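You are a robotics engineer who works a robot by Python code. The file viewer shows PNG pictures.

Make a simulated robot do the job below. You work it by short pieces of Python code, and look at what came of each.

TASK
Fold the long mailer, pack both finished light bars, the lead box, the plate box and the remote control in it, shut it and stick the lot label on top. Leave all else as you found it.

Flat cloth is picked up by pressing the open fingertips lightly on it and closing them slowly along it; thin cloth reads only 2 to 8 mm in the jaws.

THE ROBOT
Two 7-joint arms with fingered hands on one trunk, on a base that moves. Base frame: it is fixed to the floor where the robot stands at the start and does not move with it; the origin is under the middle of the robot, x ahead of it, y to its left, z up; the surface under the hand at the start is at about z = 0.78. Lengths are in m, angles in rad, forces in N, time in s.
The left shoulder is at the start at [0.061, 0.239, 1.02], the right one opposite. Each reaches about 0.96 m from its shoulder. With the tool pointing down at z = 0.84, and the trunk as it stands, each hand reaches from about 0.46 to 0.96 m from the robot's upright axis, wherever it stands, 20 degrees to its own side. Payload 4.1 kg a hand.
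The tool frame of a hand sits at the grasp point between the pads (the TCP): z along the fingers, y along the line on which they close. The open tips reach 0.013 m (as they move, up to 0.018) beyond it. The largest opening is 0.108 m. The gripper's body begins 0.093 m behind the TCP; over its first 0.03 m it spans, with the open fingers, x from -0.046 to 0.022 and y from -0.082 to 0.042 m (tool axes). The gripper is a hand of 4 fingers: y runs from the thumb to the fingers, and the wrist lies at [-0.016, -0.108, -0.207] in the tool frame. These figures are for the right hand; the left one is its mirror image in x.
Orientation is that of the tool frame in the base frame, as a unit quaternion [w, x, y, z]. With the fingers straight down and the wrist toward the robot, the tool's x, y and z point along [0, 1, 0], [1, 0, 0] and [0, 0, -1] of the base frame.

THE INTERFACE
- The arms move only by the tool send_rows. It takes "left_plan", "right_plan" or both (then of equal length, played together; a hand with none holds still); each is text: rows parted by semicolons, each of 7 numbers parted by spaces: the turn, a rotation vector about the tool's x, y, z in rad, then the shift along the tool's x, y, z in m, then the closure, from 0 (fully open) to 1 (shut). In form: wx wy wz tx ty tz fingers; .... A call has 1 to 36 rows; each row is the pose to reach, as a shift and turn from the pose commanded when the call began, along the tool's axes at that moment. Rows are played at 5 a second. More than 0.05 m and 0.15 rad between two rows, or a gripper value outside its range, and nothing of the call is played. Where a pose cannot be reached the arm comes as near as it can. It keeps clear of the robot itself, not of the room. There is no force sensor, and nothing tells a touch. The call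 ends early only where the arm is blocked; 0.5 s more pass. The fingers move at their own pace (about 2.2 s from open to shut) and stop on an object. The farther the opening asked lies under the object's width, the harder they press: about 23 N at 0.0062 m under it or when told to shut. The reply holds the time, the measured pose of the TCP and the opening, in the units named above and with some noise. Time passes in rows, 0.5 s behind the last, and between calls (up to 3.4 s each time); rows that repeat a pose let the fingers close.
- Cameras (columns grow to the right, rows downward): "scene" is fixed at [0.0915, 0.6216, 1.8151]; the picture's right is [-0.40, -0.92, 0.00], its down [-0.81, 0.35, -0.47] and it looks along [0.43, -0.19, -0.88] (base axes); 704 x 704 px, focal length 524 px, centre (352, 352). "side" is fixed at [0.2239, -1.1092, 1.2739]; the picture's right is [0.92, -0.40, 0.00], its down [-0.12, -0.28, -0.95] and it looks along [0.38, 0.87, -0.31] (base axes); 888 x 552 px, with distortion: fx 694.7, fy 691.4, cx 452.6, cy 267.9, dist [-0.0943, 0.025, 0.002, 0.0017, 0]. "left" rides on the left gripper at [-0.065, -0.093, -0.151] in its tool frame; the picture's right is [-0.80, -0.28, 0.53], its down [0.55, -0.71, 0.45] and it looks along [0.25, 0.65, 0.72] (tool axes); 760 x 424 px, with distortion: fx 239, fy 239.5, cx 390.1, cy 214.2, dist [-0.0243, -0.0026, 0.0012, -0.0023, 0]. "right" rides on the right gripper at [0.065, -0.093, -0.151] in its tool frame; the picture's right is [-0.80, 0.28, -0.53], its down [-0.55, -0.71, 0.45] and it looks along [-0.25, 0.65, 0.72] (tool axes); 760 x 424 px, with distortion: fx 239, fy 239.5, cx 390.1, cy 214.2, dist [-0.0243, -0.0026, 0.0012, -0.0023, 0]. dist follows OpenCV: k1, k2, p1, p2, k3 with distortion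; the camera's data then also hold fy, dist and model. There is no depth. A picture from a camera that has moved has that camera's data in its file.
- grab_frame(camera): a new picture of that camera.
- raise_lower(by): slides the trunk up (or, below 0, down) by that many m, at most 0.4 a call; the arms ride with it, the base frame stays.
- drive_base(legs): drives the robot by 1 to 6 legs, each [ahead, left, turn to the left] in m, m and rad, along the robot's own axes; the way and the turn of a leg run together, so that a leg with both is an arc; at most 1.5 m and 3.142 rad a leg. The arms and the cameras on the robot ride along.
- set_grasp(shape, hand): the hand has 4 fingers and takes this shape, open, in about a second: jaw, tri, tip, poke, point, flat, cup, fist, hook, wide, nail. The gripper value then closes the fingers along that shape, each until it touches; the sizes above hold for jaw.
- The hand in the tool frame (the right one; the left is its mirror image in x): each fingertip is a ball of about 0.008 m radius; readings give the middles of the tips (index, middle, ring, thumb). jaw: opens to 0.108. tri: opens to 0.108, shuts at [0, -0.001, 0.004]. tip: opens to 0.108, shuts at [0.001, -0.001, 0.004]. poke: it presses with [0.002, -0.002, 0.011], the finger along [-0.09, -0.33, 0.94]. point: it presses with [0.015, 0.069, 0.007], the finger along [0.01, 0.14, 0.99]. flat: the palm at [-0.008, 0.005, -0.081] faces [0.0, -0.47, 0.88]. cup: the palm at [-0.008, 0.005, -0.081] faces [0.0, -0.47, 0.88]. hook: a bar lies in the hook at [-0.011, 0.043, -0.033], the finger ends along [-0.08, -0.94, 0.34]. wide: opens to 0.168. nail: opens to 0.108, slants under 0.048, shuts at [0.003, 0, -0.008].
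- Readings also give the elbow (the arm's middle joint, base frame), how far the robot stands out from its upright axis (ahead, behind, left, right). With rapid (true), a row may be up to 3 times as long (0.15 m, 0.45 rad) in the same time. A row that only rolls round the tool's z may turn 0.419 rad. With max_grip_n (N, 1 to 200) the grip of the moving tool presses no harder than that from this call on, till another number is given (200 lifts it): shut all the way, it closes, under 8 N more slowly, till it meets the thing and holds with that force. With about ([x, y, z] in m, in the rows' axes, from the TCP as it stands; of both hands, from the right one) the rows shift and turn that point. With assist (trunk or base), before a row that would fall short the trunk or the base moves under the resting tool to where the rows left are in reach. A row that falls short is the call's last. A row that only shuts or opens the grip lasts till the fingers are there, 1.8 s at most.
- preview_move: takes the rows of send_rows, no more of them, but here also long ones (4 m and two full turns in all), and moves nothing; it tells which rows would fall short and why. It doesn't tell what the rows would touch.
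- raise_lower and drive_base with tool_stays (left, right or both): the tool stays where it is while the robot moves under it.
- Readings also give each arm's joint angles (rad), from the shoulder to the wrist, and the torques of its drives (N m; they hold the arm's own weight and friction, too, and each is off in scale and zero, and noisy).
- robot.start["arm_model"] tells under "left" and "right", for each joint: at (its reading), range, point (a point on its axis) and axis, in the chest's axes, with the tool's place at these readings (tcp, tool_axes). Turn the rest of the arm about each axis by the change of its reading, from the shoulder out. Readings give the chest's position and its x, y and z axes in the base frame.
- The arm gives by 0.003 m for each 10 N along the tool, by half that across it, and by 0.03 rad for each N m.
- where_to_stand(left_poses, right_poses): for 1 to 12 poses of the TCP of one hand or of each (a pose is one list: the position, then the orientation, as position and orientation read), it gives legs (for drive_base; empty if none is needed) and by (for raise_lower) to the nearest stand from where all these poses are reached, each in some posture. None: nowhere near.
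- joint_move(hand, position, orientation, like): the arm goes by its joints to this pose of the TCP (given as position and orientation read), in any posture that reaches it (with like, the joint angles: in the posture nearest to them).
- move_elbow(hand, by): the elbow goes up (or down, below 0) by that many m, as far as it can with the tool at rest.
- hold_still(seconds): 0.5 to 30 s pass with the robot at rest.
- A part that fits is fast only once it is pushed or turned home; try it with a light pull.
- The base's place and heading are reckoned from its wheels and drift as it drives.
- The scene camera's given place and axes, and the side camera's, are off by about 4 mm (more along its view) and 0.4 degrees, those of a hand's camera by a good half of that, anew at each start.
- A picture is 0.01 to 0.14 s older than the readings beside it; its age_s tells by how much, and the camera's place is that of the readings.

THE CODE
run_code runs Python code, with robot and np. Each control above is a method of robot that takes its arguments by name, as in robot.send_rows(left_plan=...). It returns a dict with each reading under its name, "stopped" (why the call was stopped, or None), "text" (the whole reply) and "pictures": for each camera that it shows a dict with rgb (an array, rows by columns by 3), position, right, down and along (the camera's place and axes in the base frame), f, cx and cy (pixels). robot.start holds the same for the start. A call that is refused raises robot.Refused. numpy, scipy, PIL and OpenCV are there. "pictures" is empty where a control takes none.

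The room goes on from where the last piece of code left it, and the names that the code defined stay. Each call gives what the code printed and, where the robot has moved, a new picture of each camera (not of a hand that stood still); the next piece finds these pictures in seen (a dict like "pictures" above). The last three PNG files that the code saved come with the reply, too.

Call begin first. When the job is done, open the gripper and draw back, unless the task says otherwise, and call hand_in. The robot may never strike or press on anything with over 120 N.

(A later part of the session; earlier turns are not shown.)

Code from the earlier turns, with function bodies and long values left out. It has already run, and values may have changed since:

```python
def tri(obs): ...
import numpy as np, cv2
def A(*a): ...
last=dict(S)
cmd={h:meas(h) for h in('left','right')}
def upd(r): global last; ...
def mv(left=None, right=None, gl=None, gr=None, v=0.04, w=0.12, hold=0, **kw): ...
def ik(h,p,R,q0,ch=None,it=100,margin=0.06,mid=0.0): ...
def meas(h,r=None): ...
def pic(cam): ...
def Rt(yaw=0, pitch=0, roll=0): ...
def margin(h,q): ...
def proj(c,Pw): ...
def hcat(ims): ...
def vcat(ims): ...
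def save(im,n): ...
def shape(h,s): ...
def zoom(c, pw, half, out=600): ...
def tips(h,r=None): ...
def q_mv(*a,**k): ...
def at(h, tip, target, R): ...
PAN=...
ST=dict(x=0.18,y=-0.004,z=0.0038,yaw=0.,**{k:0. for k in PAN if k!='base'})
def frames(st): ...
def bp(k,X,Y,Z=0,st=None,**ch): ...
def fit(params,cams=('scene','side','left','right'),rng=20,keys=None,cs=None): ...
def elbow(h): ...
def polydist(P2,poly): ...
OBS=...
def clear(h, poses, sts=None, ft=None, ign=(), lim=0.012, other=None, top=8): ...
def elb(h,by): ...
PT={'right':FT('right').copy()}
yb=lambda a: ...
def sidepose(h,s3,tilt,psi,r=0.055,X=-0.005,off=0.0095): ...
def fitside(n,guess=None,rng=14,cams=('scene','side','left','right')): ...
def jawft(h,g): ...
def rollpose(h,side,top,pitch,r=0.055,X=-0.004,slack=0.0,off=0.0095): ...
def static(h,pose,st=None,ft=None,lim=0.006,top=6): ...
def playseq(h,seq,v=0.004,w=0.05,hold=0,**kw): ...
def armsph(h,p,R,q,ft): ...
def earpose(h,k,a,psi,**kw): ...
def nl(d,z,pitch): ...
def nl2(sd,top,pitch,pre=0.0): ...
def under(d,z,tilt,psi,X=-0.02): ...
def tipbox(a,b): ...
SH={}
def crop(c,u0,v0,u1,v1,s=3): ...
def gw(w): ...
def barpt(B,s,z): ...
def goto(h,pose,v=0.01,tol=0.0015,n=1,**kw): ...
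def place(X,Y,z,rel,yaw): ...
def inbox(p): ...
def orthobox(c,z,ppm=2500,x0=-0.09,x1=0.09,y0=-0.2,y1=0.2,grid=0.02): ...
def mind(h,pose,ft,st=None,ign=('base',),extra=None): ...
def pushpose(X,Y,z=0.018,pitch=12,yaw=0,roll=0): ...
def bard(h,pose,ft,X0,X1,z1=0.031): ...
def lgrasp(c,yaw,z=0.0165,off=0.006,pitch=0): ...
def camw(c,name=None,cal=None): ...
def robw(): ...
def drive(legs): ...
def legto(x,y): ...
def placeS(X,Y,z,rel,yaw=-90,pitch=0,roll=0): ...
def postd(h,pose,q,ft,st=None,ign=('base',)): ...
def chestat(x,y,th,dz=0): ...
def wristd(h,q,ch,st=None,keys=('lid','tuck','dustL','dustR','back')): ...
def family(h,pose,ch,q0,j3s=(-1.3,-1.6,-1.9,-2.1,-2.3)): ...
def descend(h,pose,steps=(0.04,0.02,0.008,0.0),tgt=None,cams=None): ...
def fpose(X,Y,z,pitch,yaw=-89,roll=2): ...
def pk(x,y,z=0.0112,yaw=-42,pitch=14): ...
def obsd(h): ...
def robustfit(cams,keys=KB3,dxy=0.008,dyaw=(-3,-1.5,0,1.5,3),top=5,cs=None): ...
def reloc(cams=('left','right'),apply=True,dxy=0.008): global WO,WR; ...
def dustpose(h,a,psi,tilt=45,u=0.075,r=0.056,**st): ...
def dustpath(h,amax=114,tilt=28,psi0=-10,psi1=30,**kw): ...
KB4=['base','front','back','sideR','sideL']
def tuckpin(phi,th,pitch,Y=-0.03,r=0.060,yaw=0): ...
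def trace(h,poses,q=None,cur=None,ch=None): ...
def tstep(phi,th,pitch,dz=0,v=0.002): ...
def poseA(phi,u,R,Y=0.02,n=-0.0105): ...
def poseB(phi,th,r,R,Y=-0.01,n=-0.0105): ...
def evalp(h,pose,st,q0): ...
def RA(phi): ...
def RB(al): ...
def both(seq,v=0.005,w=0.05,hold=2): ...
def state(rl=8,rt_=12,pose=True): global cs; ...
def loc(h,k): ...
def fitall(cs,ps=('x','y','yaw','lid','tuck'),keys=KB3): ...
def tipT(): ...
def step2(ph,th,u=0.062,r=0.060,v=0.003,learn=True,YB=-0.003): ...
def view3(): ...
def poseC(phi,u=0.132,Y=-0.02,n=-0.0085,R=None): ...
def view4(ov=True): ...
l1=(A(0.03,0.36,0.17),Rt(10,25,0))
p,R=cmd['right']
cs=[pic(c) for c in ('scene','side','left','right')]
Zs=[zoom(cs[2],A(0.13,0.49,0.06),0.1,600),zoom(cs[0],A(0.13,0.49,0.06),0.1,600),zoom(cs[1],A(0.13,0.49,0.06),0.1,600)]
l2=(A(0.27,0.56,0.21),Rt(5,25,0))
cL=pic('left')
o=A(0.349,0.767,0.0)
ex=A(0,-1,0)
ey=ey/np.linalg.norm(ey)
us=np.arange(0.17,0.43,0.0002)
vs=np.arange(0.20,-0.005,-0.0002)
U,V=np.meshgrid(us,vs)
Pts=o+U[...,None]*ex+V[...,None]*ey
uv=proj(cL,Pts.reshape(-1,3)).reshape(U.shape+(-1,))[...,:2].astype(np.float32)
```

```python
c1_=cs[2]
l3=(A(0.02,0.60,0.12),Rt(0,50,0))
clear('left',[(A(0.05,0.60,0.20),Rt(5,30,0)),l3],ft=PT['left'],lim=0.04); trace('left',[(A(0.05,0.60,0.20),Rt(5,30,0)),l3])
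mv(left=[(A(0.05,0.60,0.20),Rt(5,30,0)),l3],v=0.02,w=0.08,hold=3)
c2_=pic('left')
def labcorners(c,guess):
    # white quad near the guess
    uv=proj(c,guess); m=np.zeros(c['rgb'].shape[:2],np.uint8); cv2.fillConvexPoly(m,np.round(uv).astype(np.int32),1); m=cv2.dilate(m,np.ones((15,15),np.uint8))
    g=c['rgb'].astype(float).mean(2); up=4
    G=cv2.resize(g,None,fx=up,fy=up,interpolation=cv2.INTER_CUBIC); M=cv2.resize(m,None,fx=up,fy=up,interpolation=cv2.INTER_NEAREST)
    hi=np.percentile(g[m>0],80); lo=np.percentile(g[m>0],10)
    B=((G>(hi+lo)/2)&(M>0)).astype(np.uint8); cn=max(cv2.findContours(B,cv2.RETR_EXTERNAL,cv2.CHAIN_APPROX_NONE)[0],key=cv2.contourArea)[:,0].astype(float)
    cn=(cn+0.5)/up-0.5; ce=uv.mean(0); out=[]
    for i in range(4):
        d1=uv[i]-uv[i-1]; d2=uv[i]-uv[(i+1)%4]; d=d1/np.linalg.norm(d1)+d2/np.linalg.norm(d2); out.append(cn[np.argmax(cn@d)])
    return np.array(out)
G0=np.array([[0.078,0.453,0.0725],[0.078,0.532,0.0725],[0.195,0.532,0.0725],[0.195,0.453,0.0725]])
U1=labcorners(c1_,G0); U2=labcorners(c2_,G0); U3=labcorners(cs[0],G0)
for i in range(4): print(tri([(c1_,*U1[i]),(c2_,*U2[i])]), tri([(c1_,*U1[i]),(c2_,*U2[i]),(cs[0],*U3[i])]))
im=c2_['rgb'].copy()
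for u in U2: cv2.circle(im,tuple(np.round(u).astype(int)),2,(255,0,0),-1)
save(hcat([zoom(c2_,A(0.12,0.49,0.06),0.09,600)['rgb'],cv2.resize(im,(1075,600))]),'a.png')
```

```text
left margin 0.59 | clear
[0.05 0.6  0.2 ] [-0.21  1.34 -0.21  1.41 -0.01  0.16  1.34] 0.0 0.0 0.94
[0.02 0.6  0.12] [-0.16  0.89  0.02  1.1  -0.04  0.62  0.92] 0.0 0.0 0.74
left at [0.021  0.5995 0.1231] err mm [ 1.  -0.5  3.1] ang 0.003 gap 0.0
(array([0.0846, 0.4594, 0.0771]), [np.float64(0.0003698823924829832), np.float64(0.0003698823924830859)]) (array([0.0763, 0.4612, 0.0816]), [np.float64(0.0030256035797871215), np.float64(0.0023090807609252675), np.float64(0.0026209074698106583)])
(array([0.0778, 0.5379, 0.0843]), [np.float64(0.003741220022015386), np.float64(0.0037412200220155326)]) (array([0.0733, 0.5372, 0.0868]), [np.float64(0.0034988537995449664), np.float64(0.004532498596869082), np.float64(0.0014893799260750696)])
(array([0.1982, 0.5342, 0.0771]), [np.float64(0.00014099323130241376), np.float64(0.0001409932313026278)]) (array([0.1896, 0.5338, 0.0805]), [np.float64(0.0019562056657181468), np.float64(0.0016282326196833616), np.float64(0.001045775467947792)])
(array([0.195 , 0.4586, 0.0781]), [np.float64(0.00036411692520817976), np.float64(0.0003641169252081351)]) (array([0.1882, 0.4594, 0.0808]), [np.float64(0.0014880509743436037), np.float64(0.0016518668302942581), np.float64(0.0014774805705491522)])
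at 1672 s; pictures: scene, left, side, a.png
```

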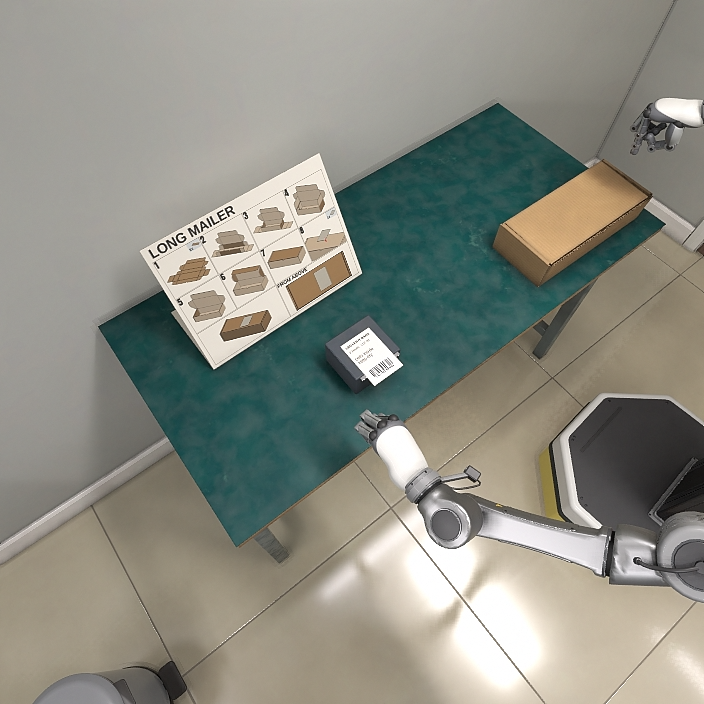

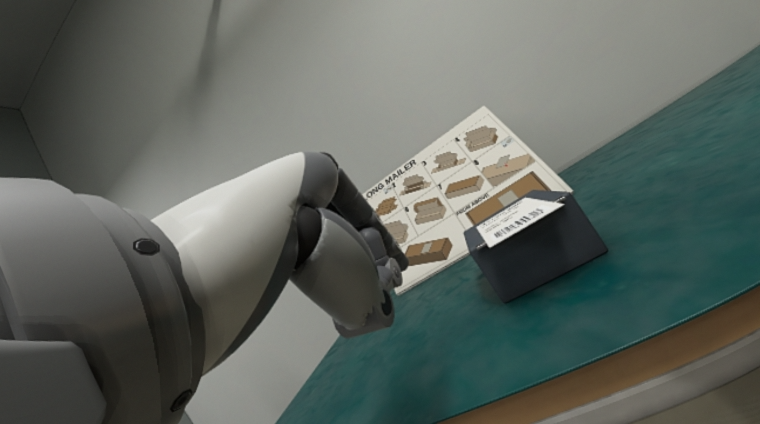

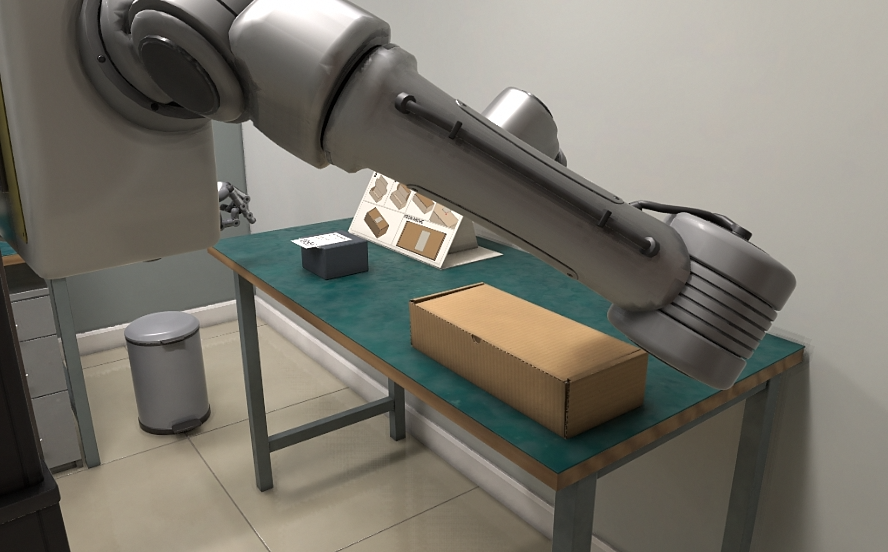

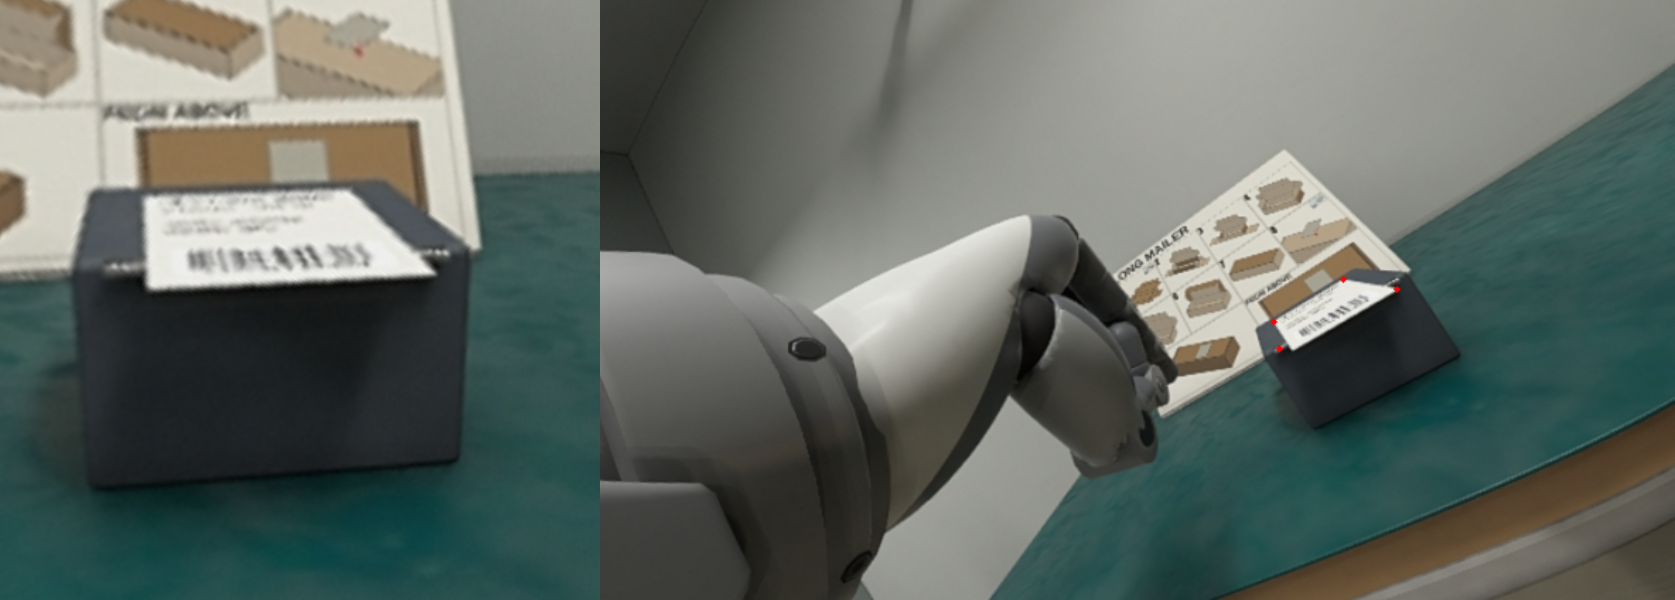

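```python
def full(h,pose,q0,ft,ign=(),skip=()):
    q,e,a=ik(h,*pose,np.array(q0),it=60,mid=0.02,margin=0.03)
    F=frames(ST); n,c,r=armsph(h,*pose,q,ft); res={}
    for k in ('lid','front','rimL','rimR'):
        l=(c-F[k][1])@F[k][0]; d=np.hypot(polydist(l[:,:2],PAN[k][3]),l[:,2]+0.001)-r-0.001
        for j in range(len(n)): res[(n[j],k)]=min(d[j],res.get((n[j],k),9))
    for k,(lo,hi) in OBS.items():
        if k in ign: continue
        d=np.linalg.norm(np.maximum(0,np.maximum(lo-c,c-hi)),axis=1)-r
        for j in range(len(n)): res[(n[j],k)]=min(d[j],res.get((n[j],k),9))
    return 'e %.3f m %.2f '%(e,margin(h,q))+str(np.round(q,2))+' '+'; '.join(f'{a}-{b} {v*1000:.0f}' for (a,b),v in sorted(res.items(),key=lambda kv:kv[1])[:4] if a not in skip)
OBS['disp']=(A(0.112,0.437,0),A(0.227,0.559,0.078))
qL=last['left_joint angles']
for yaw in (0,-10):
  for pit in (65,72,80,88):
    print(yaw,pit,full('left',(A(0.092,0.497,0.078),Rt(yaw,pit,0)),qL,jawft('left',0.75),ign=('label',)))
print()
qB=[0.7,0.55,-1.8,1.8,-0.9,-1.8,2.0]
for yaw in (-1.5,-11.5):
  for pit,z in ((50,0.11),(60,0.11),(72,0.11),(72,0.125),(80,0.125)):
    print(yaw,pit,z,full('left',(A(0.09,-0.168,z),Rt(yaw,pit,0)),qB,jawft('left',0.95)))
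```

```text
0 65 e 0.000 m 0.67 [ 0.01  0.57  0.08  1.03 -0.05  0.75  0.62] index_tip-disp 11; middle_tip-disp 11; ring_tip-disp 15; thumb_tip-disp 19
0 72 e 0.000 m 0.53 [ 0.07  0.54  0.1   0.89 -0.    0.94  0.56] index_tip-disp 13; middle_tip-disp 14; thumb_tip-disp 16; ring_tip-disp 17
0 80 e 0.000 m 0.31 [0.16 0.52 0.07 0.67 0.07 1.18 0.5 ] thumb_tip-disp 13; index_tip-disp 16; middle_tip-disp 16; ring_tip-disp 19
0 88 e 0.000 m 0.06 [ 0.33  0.63 -0.69  0.42  0.86  1.52  0.34] thumb_tip-disp 10; index_tip-disp 18; middle_tip-disp 18; thumbbase-table 19
-10 65 e 0.000 m 0.46 [ 0.09  0.68 -0.08  0.82 -0.02  0.99  0.72] middle_tip-disp 11; index_tip-disp 12; ring_tip-disp 13; thumb_tip-disp 18
-10 72 e 0.000 m 0.28 [ 0.17  0.64 -0.09  0.64  0.05  1.18  0.66] middle_tip-disp 13; index_tip-disp 14; ring_tip-disp 15; thumb_tip-disp 16
-10 80 e 0.000 m 0.07 [ 0.32  0.71 -0.76  0.43  0.75  1.47  0.5 ] thumb_tip-disp 13; middle_tip-disp 15; index_tip-disp 17; ring_tip-disp 17
-10 88 e 0.012 m 0.03 [ 0.47  0.73 -1.58  0.39  1.57  1.73  0.42] thumb_tip-disp 10; middle_tip-disp 18; ring_tip-disp 19; thumbbase-table 19

-1.5 50 0.11 e 0.000 m 0.43 [ 0.74  0.31 -1.68  1.64 -0.82 -1.58  1.9 ] thumb-front 5; thumb-lid 6; thumb_tip-lid 7; index_tip-lid 22
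-1.5 60 0.11 e 0.000 m 0.40 [ 0.72  0.28 -1.72  1.51 -0.99 -1.61  2.  ] thumb-lid 2; thumb-front 2; thumb_tip-lid 6; thumb_tip-front 23
-1.5 72 0.11 e 0.000 m 0.34 [ 0.7   0.23 -1.74  1.32 -1.18 -1.67  2.12] thumb-front -5; thumb-lid -3; thumb_tip-lid 6; index_tip-lid 25
-1.5 72 0.125 e 0.000 m 0.33 [ 0.71  0.25 -1.74  1.37 -1.17 -1.68  2.08] thumb-front 10; thumb-lid 12; thumb_tip-lid 21; thumb_tip-front 33
-1.5 80 0.125 e 0.000 m 0.28 [ 0.7   0.21 -1.75  1.24 -1.28 -1.73  2.16] thumb-front 4; thumb-lid 9; thumb_tip-lid 21; thumbbase-front 28
-11.5 50 0.11 e 0.000 m 0.58 [ 0.8   0.4  -1.74  1.69 -0.84 -1.43  1.98] thumb-front 5; thumb-lid 6; thumb_tip-lid 7; index_tip-lid 22
-11.5 60 0.11 e 0.000 m 0.53 [ 0.78  0.37 -1.77  1.56 -1.03 -1.48  2.09] thumb-lid 2; thumb-front 2; thumb_tip-lid 6; thumb_tip-front 23
-11.5 72 0.11 e 0.000 m 0.45 [ 0.75  0.32 -1.79  1.38 -1.23 -1.56  2.22] thumb-front -5; thumb-lid -3; thumb_tip-lid 6; thumb_tip-front 25
-11.5 72 0.125 e 0.000 m 0.45 [ 0.76  0.33 -1.78  1.43 -1.22 -1.56  2.19] thumb-front 10; thumb-lid 12; thumb_tip-lid 21; thumb_tip-front 33
-11.5 80 0.125 e 0.000 m 0.38 [ 0.75  0.29 -1.79  1.29 -1.33 -1.63  2.28] thumb-front 4; thumb-lid 9; thumb_tip-lid 21; thumbbase-front 28
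at 1672 s; pictures: none, as the robot has not moved
```

```python
shape('left','jaw'); q_mv(gl=0.68,hold=6)
RL=Rt(0,76,0)
pre=(A(0.045,0.497,0.080),RL)
clear('left',[pre,(A(0.092,0.497,0.078),RL)],ft=jawft('left',0.68),lim=0.03); trace('left',[pre,(A(0.092,0.497,0.078),RL)])
goto('left',pre,v=0.012,w=0.08)
c3_=pic('left'); print(np.round(tips('left'),4))
Zs=[zoom(c3_,A(0.09,0.497,0.077),0.08,600),zoom(pic('scene'),A(0.09,0.497,0.077),0.08,600),zoom(pic('side'),A(0.09,0.497,0.077),0.08,600)]
def mark(z,pts,col=(255,0,0)):
    im=z['rgb'].copy()
    for u in proj(z,np.array(pts)): cv2.circle(im,(int(round(u[0])),int(round(u[1]))),3,col,-1)
    return im
LB=np.array([[0.0835,0.459,0.0772],[0.0835,0.535,0.0772],[0.197,0.535,0.0772],[0.197,0.459,0.0772]])
save(hcat([mark(z,list(LB)+list(tips('left'))) for z in Zs]),'a.png')
```

```text
left jaw None [[-0.007, 0.0556, 0.0046], [0.0095, 0.0541, 0.0035], [0.0294, 0.0557, 0.0018], [0.0071, -0.0585, 0.0027]] 0.1019
left margin 0.43 | thumb_tip-label 6@1; thumb_tip-disp 16@1; index_tip-label 16@1; thumb-label 17@1; middle_tip-label 17@1; index_tip-disp 17@1; middle_tip-disp 18@1; ring_tip-label 18@1
[0.045 0.497 0.08 ] [-0.02  0.52  0.13  0.94  0.03  1.03  0.55] 0.0 0.0 0.58
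[0.092 0.497 0.078] [0.11 0.53 0.09 0.79 0.04 1.05 0.53] 0.0 0.0 0.43
left err mm [ 0.8  0.9 -0.4] ang 0.003
[[0.0558 0.4896 0.1017]
 [0.0558 0.5082 0.1025]
 [0.0532 0.5257 0.1048]
 [0.0413 0.5004 0.0543]]
at 1679 s; pictures: scene, left, side, a.png
```

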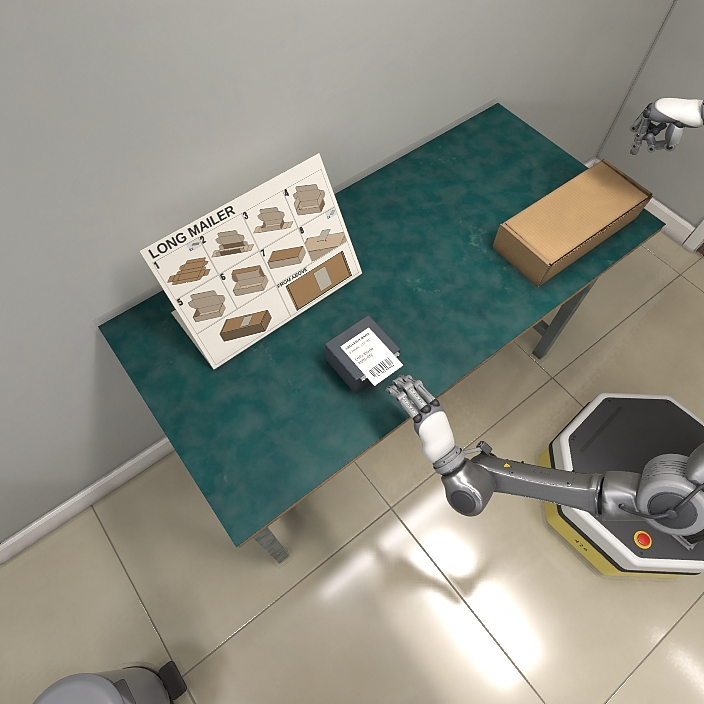

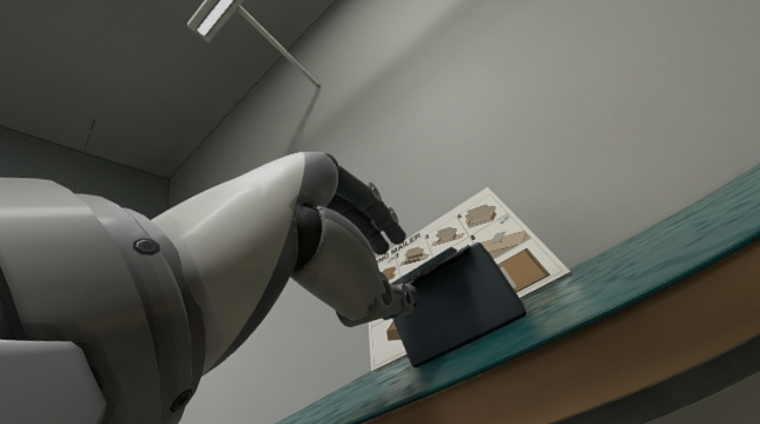

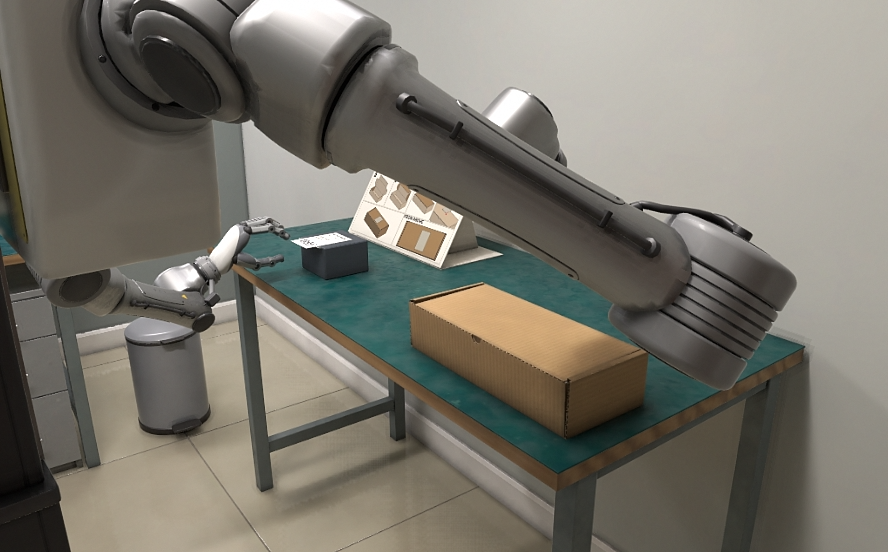

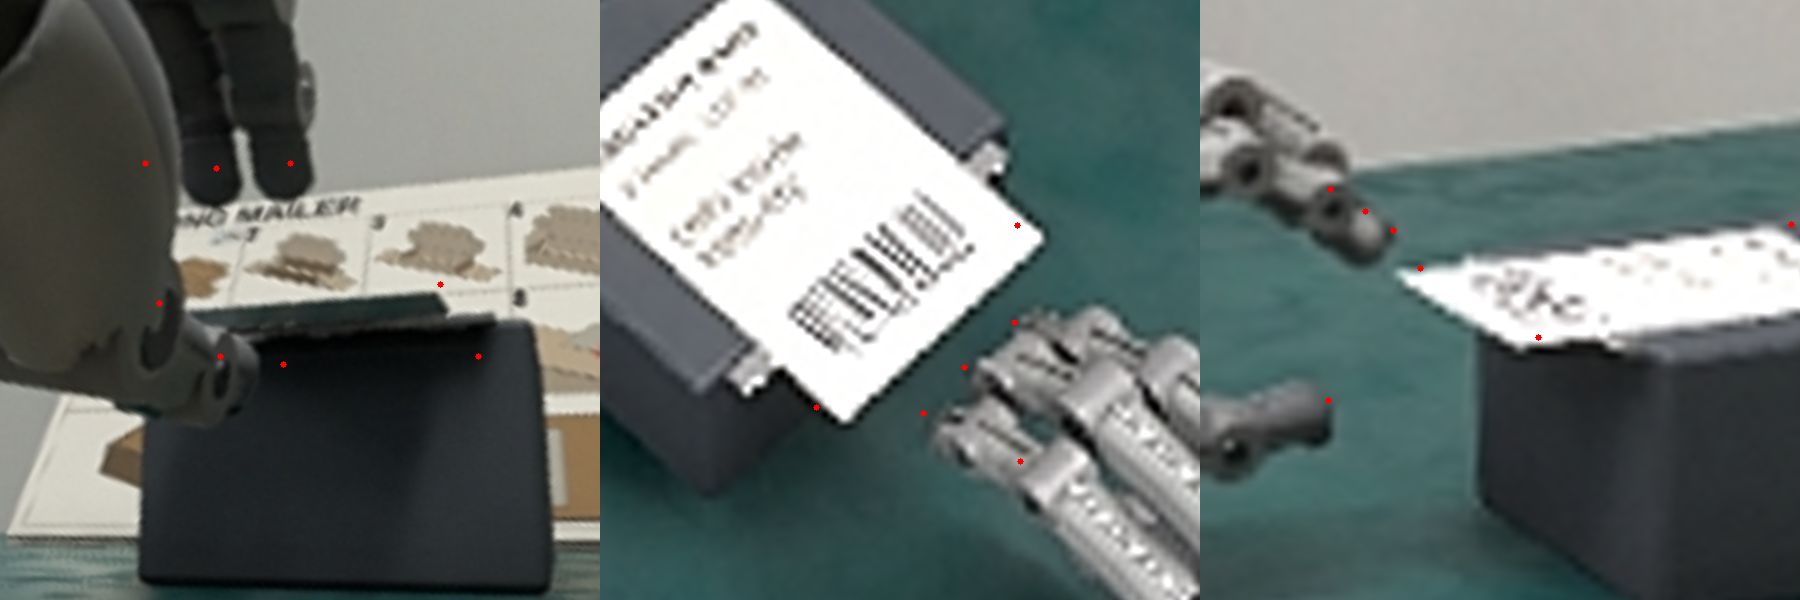

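```python
goto('left',(A(0.0935,0.497,0.078),RL),v=0.005)
q_mv(gl=0.86,hold=5)
print(np.round(tips('left'),4), last['left_finger_gap'])
def lview(pt,half=0.06,cams=('left','scene','side'),pts=None,out=600):
    Zs=[zoom(pic(c),pt,half,out) for c in cams]
    save(hcat([mark(z,pts) if pts is not None else z['rgb'] for z in Zs]),'a.png')
lview(A(0.10,0.497,0.077))
```

```text
left err mm [0.9 1.1 0.8] ang 0.003
[[0.1031 0.4892 0.0917]
 [0.1011 0.5084 0.0931]
 [0.0983 0.5268 0.0944]
 [0.0938 0.4975 0.0626]] 0.013
at 1684 s; pictures: scene, left, side, a.png
```

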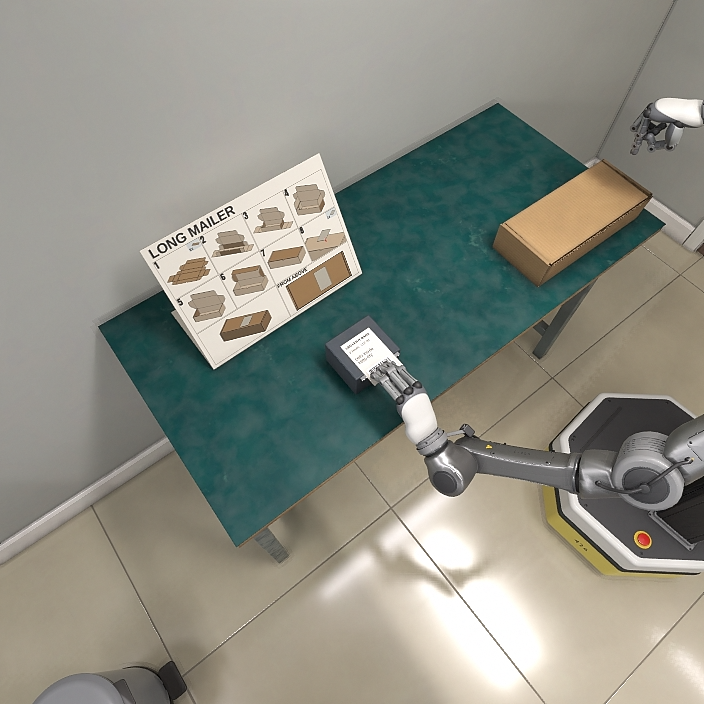

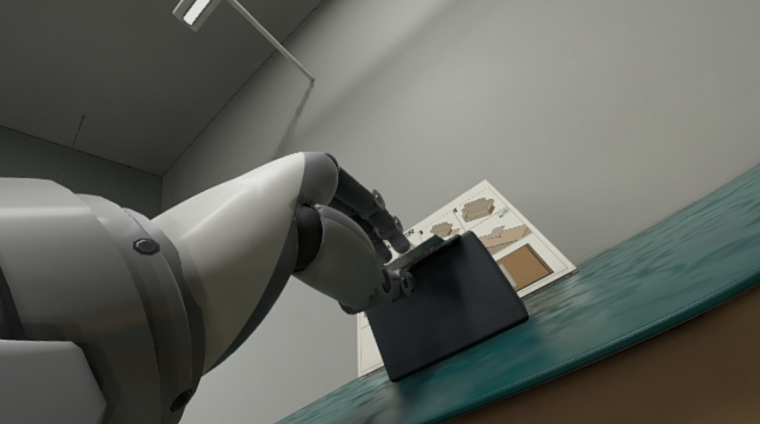

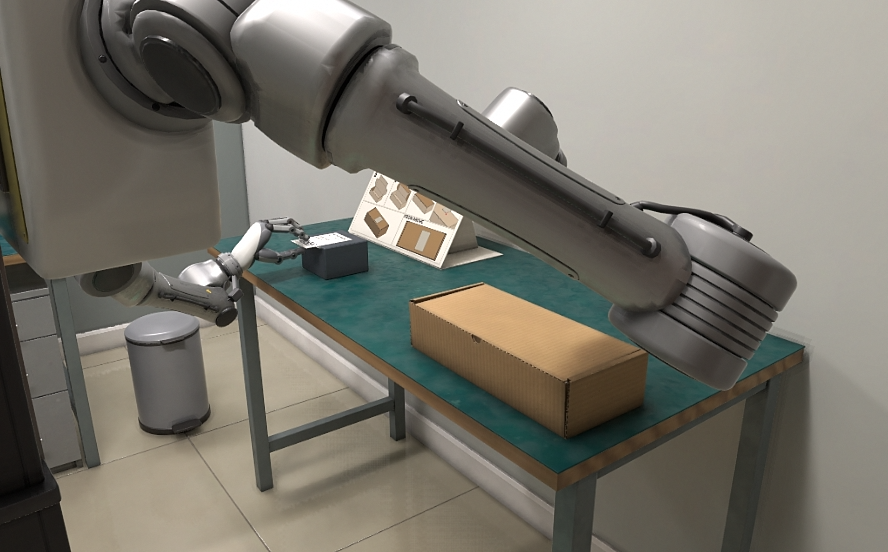

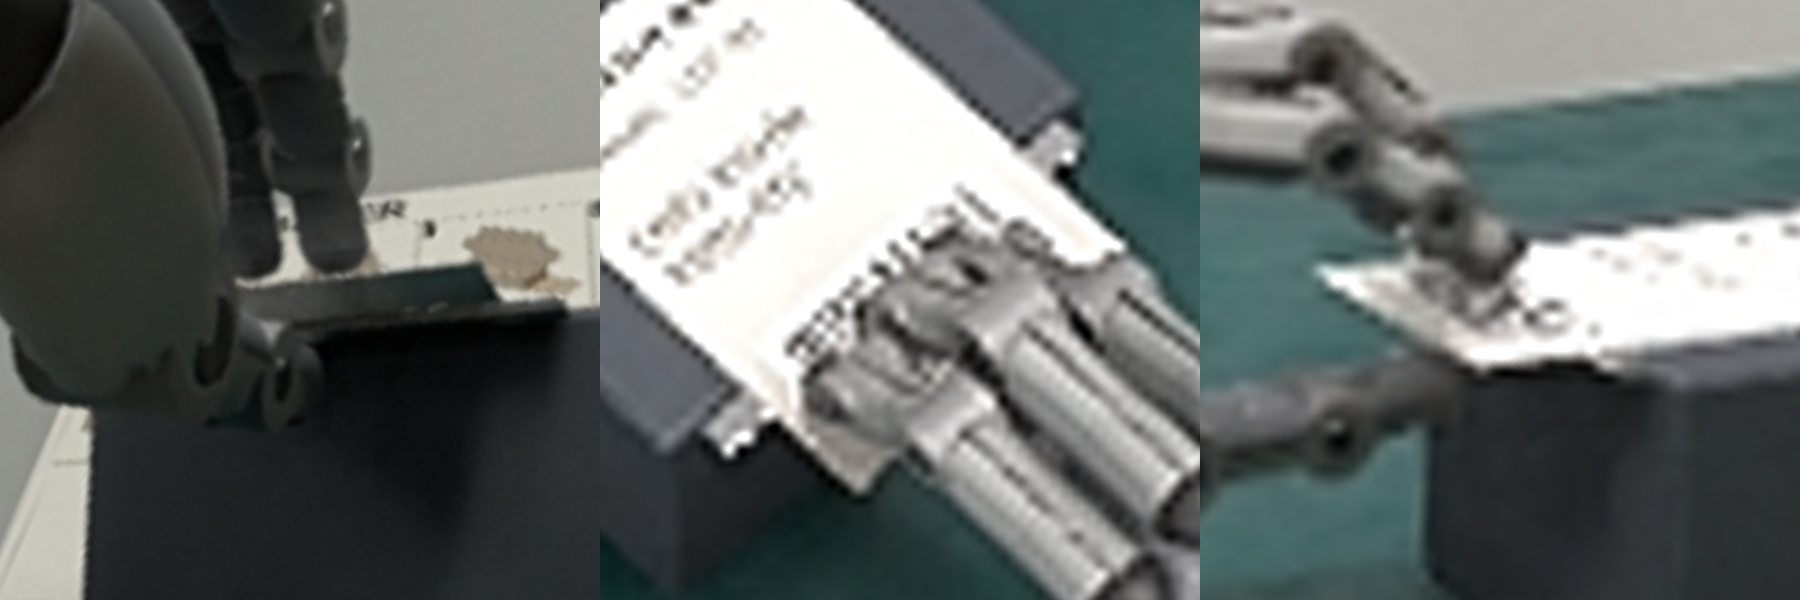

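```python
q_mv(gl=1,hold=8,max_grip_n=12)
print(np.round(tips('left'),4), last['left_finger_gap'])
S0=[zoom(pic(c),A(0.12,0.497,0.08),0.09,500)['rgb'] for c in ('left','scene','side')]
p,R=cmd['left']
q_mv(left=(p+[-0.001,0,0.010],R),v=0.002,hold=3)
print(np.round((meas('left')[0]-cmd['left'][0])*1000,1),np.round(tips('left'),4))
S1=[zoom(pic(c),A(0.12,0.497,0.08),0.09,500)['rgb'] for c in ('left','scene','side')]
save(vcat([hcat(S0),hcat(S1)]),'a.png')
```

```text
[[0.0997 0.4877 0.0824]
 [0.0984 0.5062 0.0831]
 [0.0955 0.524  0.0821]
 [0.0954 0.4958 0.0698]] 0.0
[ 1.5 -1.1  1.7] [[0.0998 0.4892 0.0911]
 [0.0981 0.5077 0.0924]
 [0.0937 0.5252 0.0919]
 [0.095  0.4969 0.0795]]
at 1689 s; pictures: scene, left, side, a.png
```

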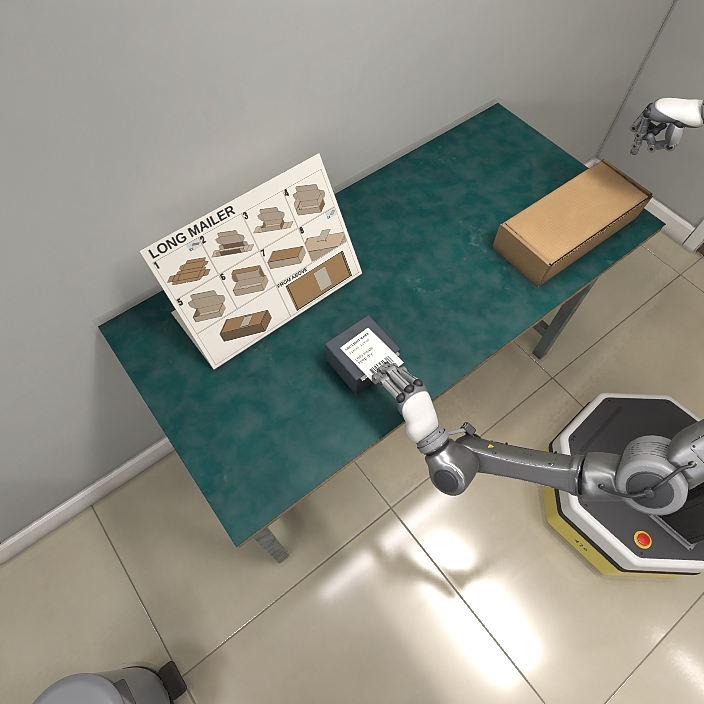

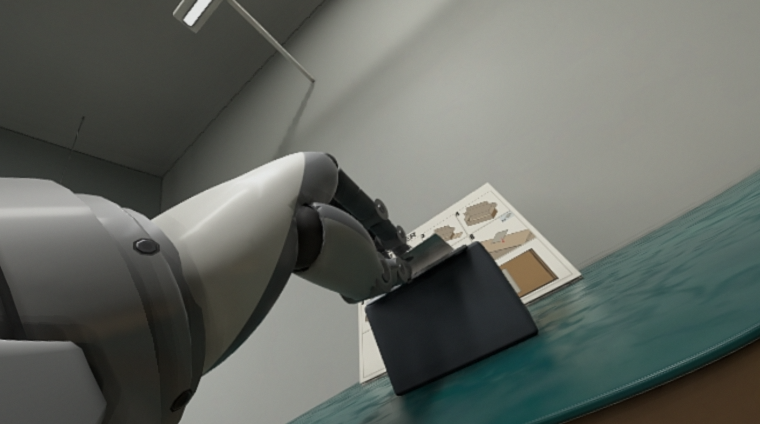

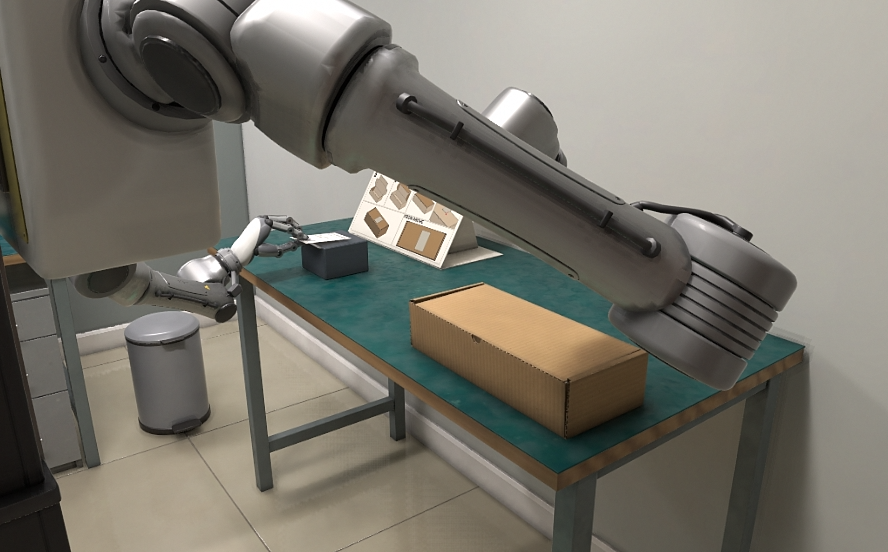

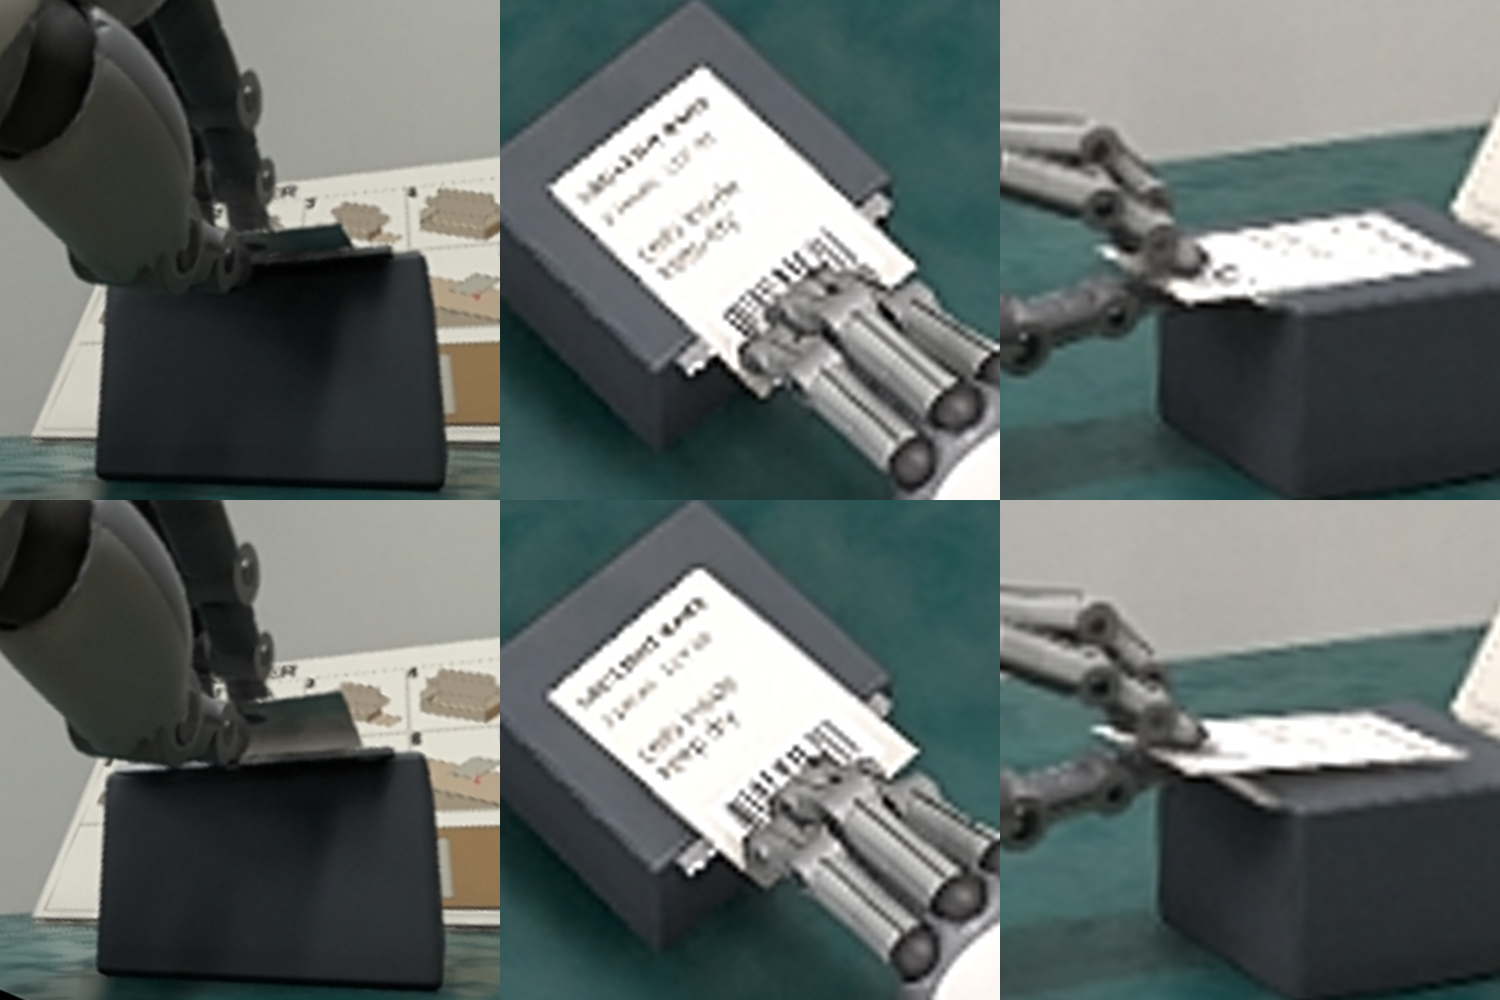

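```python
p,R=cmd['left']; rows=[]
for d in ([0.002,0,0.018],[0.002,0,0.045]):
    q_mv(left=(p+d,R),v=0.003,hold=3)
    print(np.round((meas('left')[0]-cmd['left'][0])*1000,1),np.round(tips('left')[[0,3]],4))
    rows.append(hcat([zoom(pic(c),A(0.13,0.497,0.095),0.1,500)['rgb'] for c in ('left','scene','side')]))
save(vcat(rows),'a.png')
```

```text
[0.3 0.2 1.1] [[0.1005 0.4906 0.1078]
 [0.0948 0.4984 0.0981]]
[ 0.2 -1.4  1.2] [[0.1004 0.489  0.1349]
 [0.0947 0.4968 0.1252]]
at 1694 s; pictures: scene, left, side, a.png
```

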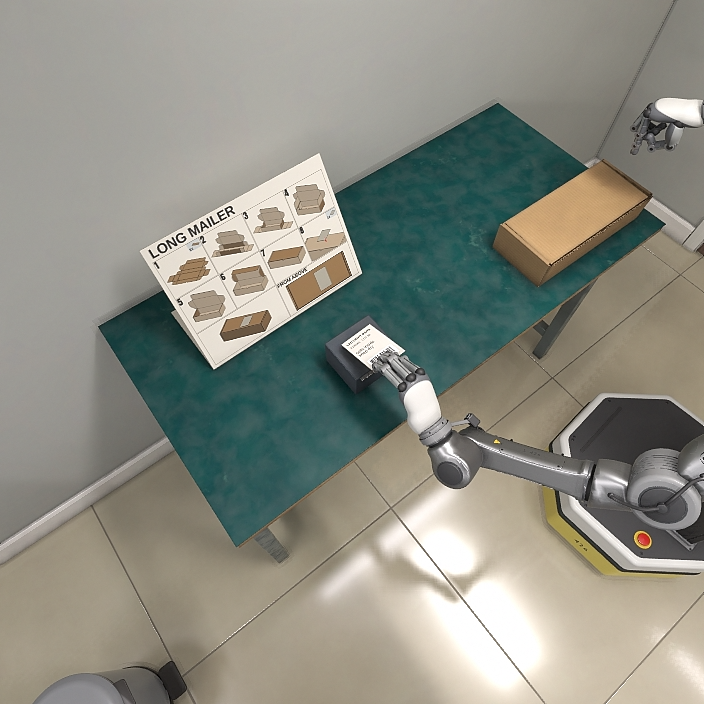

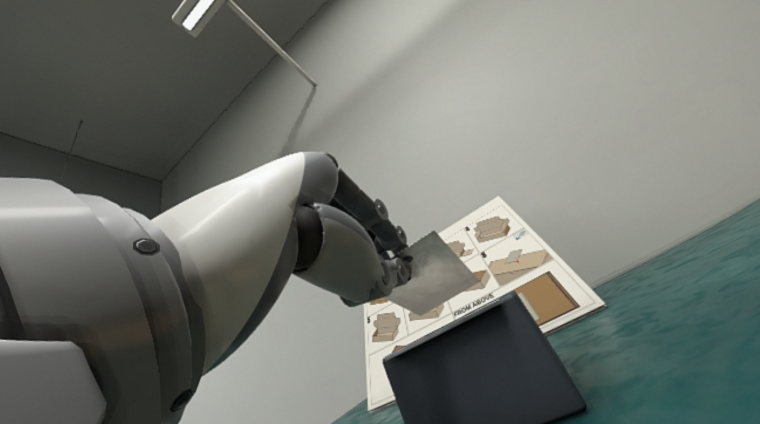

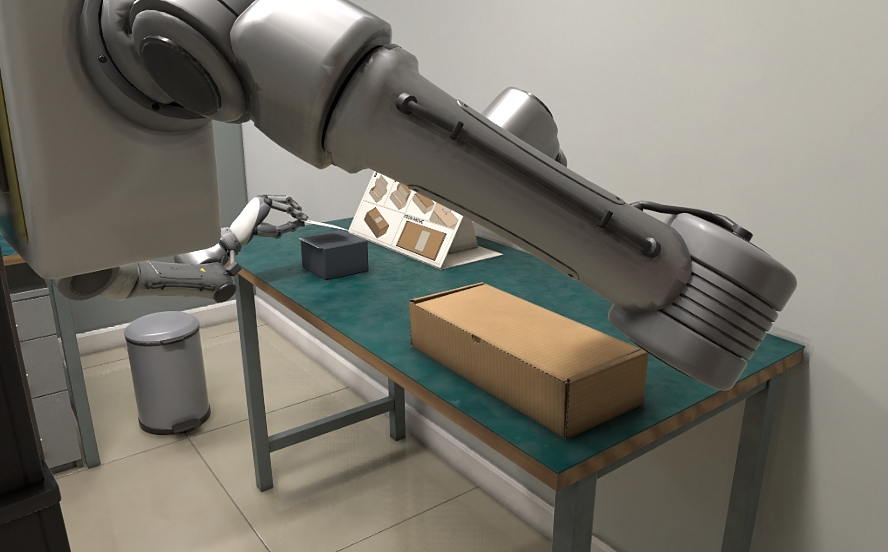

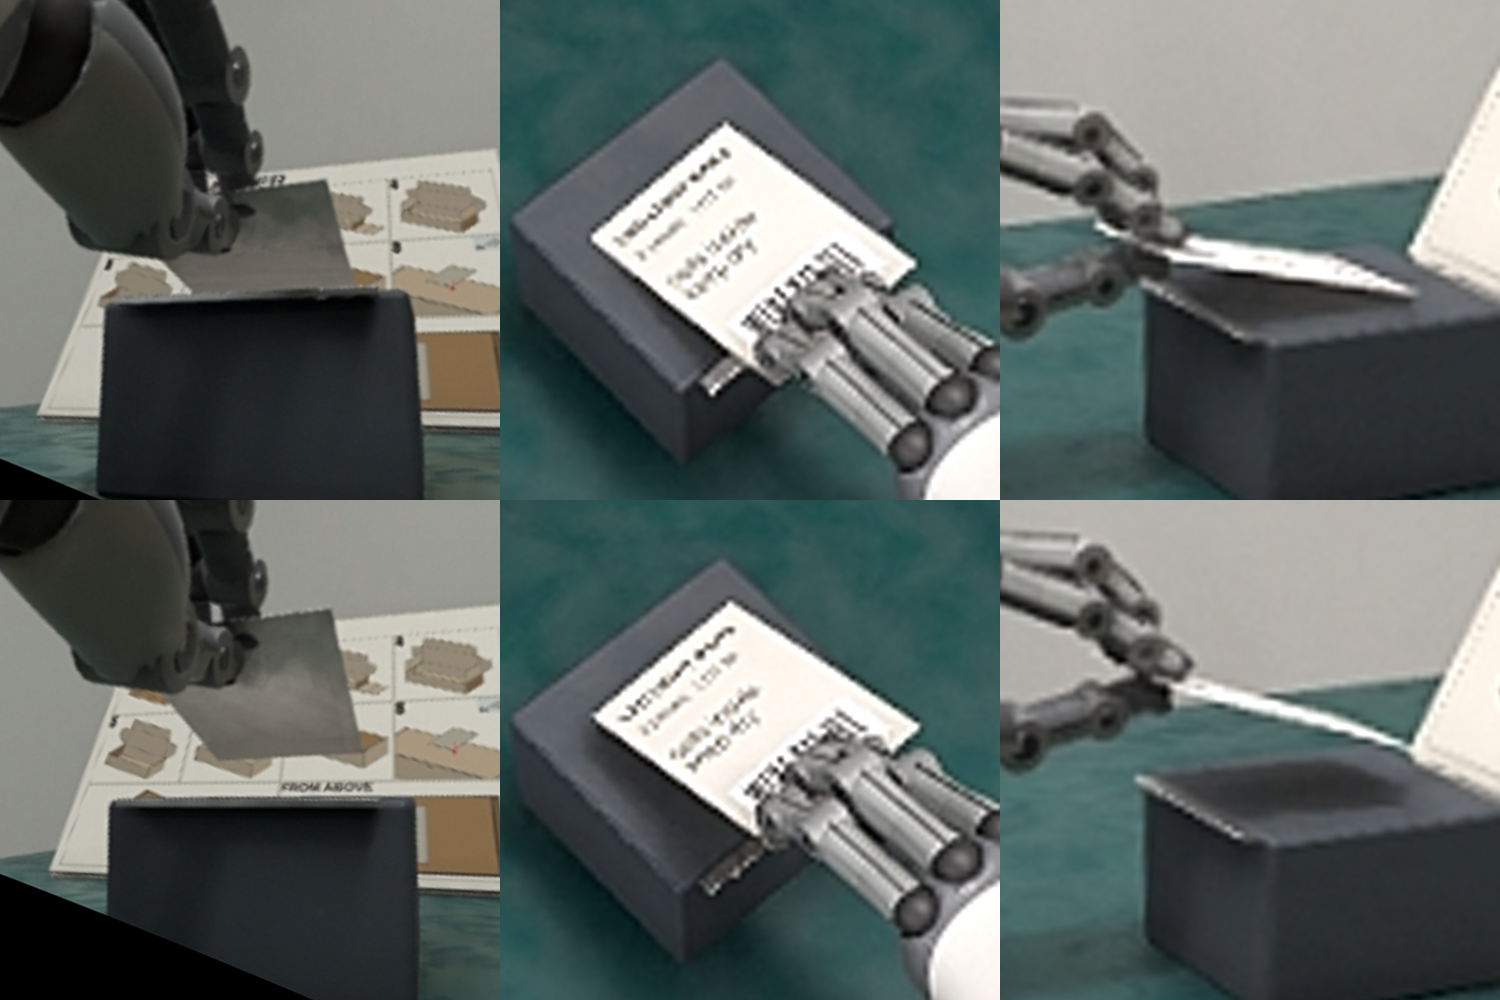

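```python
ST.update(x=0.1385,y=-0.1483,yaw=-1.4,lid=91.5,tuck=87)
def lidpt(X,Y,h=0.0): return bp('lid',0.159+0.076-X,Y,-0.0005-h)
print(lidpt(0.057,-0.021),lidpt(-0.057,-0.021))
RP=Rt(25,5,20)
def poseP(X,Y,h=0.0,R=None): return at('right',PT['right'][0],lidpt(X,Y,0.008+h),RP if R is None else R)
rw=poseP(0.045,-0.13,0.05)
RLb=Rt(-1.4,76,0)
Lb=(lidpt(-0.043,-0.021)+[0,0,0.065],RLb)
l1=(A(0.09,0.497,0.17),RL); l2=(A(0.09,0.1,0.17),RL)
clear('right',[rw],ft=PT['right'],lim=0.04); trace('right',[rw])
clear('left',[l1,l2,Lb],ft=jawft('left',0.98),lim=0.05,other=rw); trace('left',[l1,l2,Lb])
for R_ in (Rt(25,5,20),Rt(25,0,10),Rt(35,10,20),Rt(40,10,10),Rt(20,0,30)):
  for X in (0.04,0.015):
    a_=evalp('right',poseP(X,-0.021,0,R_),{},last['right_joint angles']); b_=armsph('left',Lb[0]-[0,0,0.035],Lb[1],np.array([0.71,0.25,-1.74,1.37,-1.17,-1.68,2.08]),jawft('left',0.98))
    (n1,c1,r1_),(n2,c2,r2_)=a_[2],b_; dd=np.linalg.norm(c1[:,None]-c2,axis=2)-r1_[:,None]-r2_; i,j=np.unravel_index(dd.argmin(),dd.shape)
    print(X,a_[1],round(dd.min()*1000),n1[i],n2[j],round(margin('right',a_[0]),2))
```

```text
[ 0.195  -0.1707  0.0868] [ 0.081  -0.1679  0.0838]
right margin 0.22 | clear
[ 0.18  -0.284  0.146] [ 0.65  1.04 -0.96  1.95  0.88 -0.69  0.83] 0.0 0.0 0.56
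left margin 0.03 | thumb-front 31@2; thumb-lid 36@2; thumb-tuck 36@2; thumb-label 39@0; thumbbase-front 42@2; thumb_tip-lid 46@2; thumb-rimL 49@2; thumbbase-lid 49@2
[0.09  0.497 0.17 ] [-0.03  0.56  0.18  1.22 -0.    0.75  0.62] 0.0 0.0 0.86
[0.09 0.1  0.17] [-0.25 -0.18 -0.11  1.8  -0.39  0.4   0.22] 0.0 0.0 0.22
[ 0.095 -0.168  0.149] [-0.26 -0.37 -0.6   1.62  0.29  0.51 -0.81] 0.0 0.0 0.03
0.04 (np.float64(0.015676175760589918), 'index-lid') 30 thumb index_tip 0.68
0.015 (np.float64(0.01567617576058994), 'index-lid') 10 thumb index_tip 0.61
0.04 (np.float64(0.014723054207337754), 'index-lid') 28 thumb index_tip 0.67
0.015 (np.float64(0.014723054207337764), 'index-lid') 7 thumb index_tip 0.6
0.04 (np.float64(0.017063469957167274), 'index-lid') 37 thumb index_tip 0.72
0.015 (np.float64(0.017063469957167284), 'index-lid') 17 thumb index_tip 0.64
0.04 (np.float64(0.017687728726259094), 'index-lid') 34 thumb index_tip 0.69
0.015 (np.float64(0.017687728726259105), 'index-lid') 14 thumb index_tip 0.61
0.04 (np.float64(0.009708716866812416), 'ring-lid') 34 thumb index_tip 0.72
0.015 (np.float64(0.009708716866812423), 'ring-lid') 14 thumb index_tip 0.64
at 1694 s; pictures: none, as the robot has not moved
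```

```python
rw=poseP(0.045,-0.14,0.05,Rt(35,10,20))
q_mv(left=l1,v=0.008)
l2=(A(0.09,0.20,0.17),RL)
mv(left=l2,right=rw,v=0.015,w=0.08)
print(last['left_joint angles'],elbow('left'))
elb('left',0.15)
trace('left',[Lb])
```

```text
left at [0.0894 0.1992 0.174 ] err mm [-0.6 -0.8  4. ] ang 0.005 gap 0.0
right at [ 0.1814 -0.292   0.1467] err mm [0.9 1.5 1.2] ang 0.005 gap 0.0
[-0.208, 0.014, 0.009, 1.789, -0.312, 0.408, 0.36] [-0.4561  0.1065  0.1222]
left elbow [-0.4008  0.3966  0.2548] [0.03, 0.918, -0.773, 2.07, 1.564, 0.981, -1.025] None
[ 0.095 -0.168  0.149] [ 0.2   0.16 -1.08  1.79  1.45  1.05 -1.53] 0.0 0.0 0.56
at 1704 s; pictures: scene, right, left, side
```

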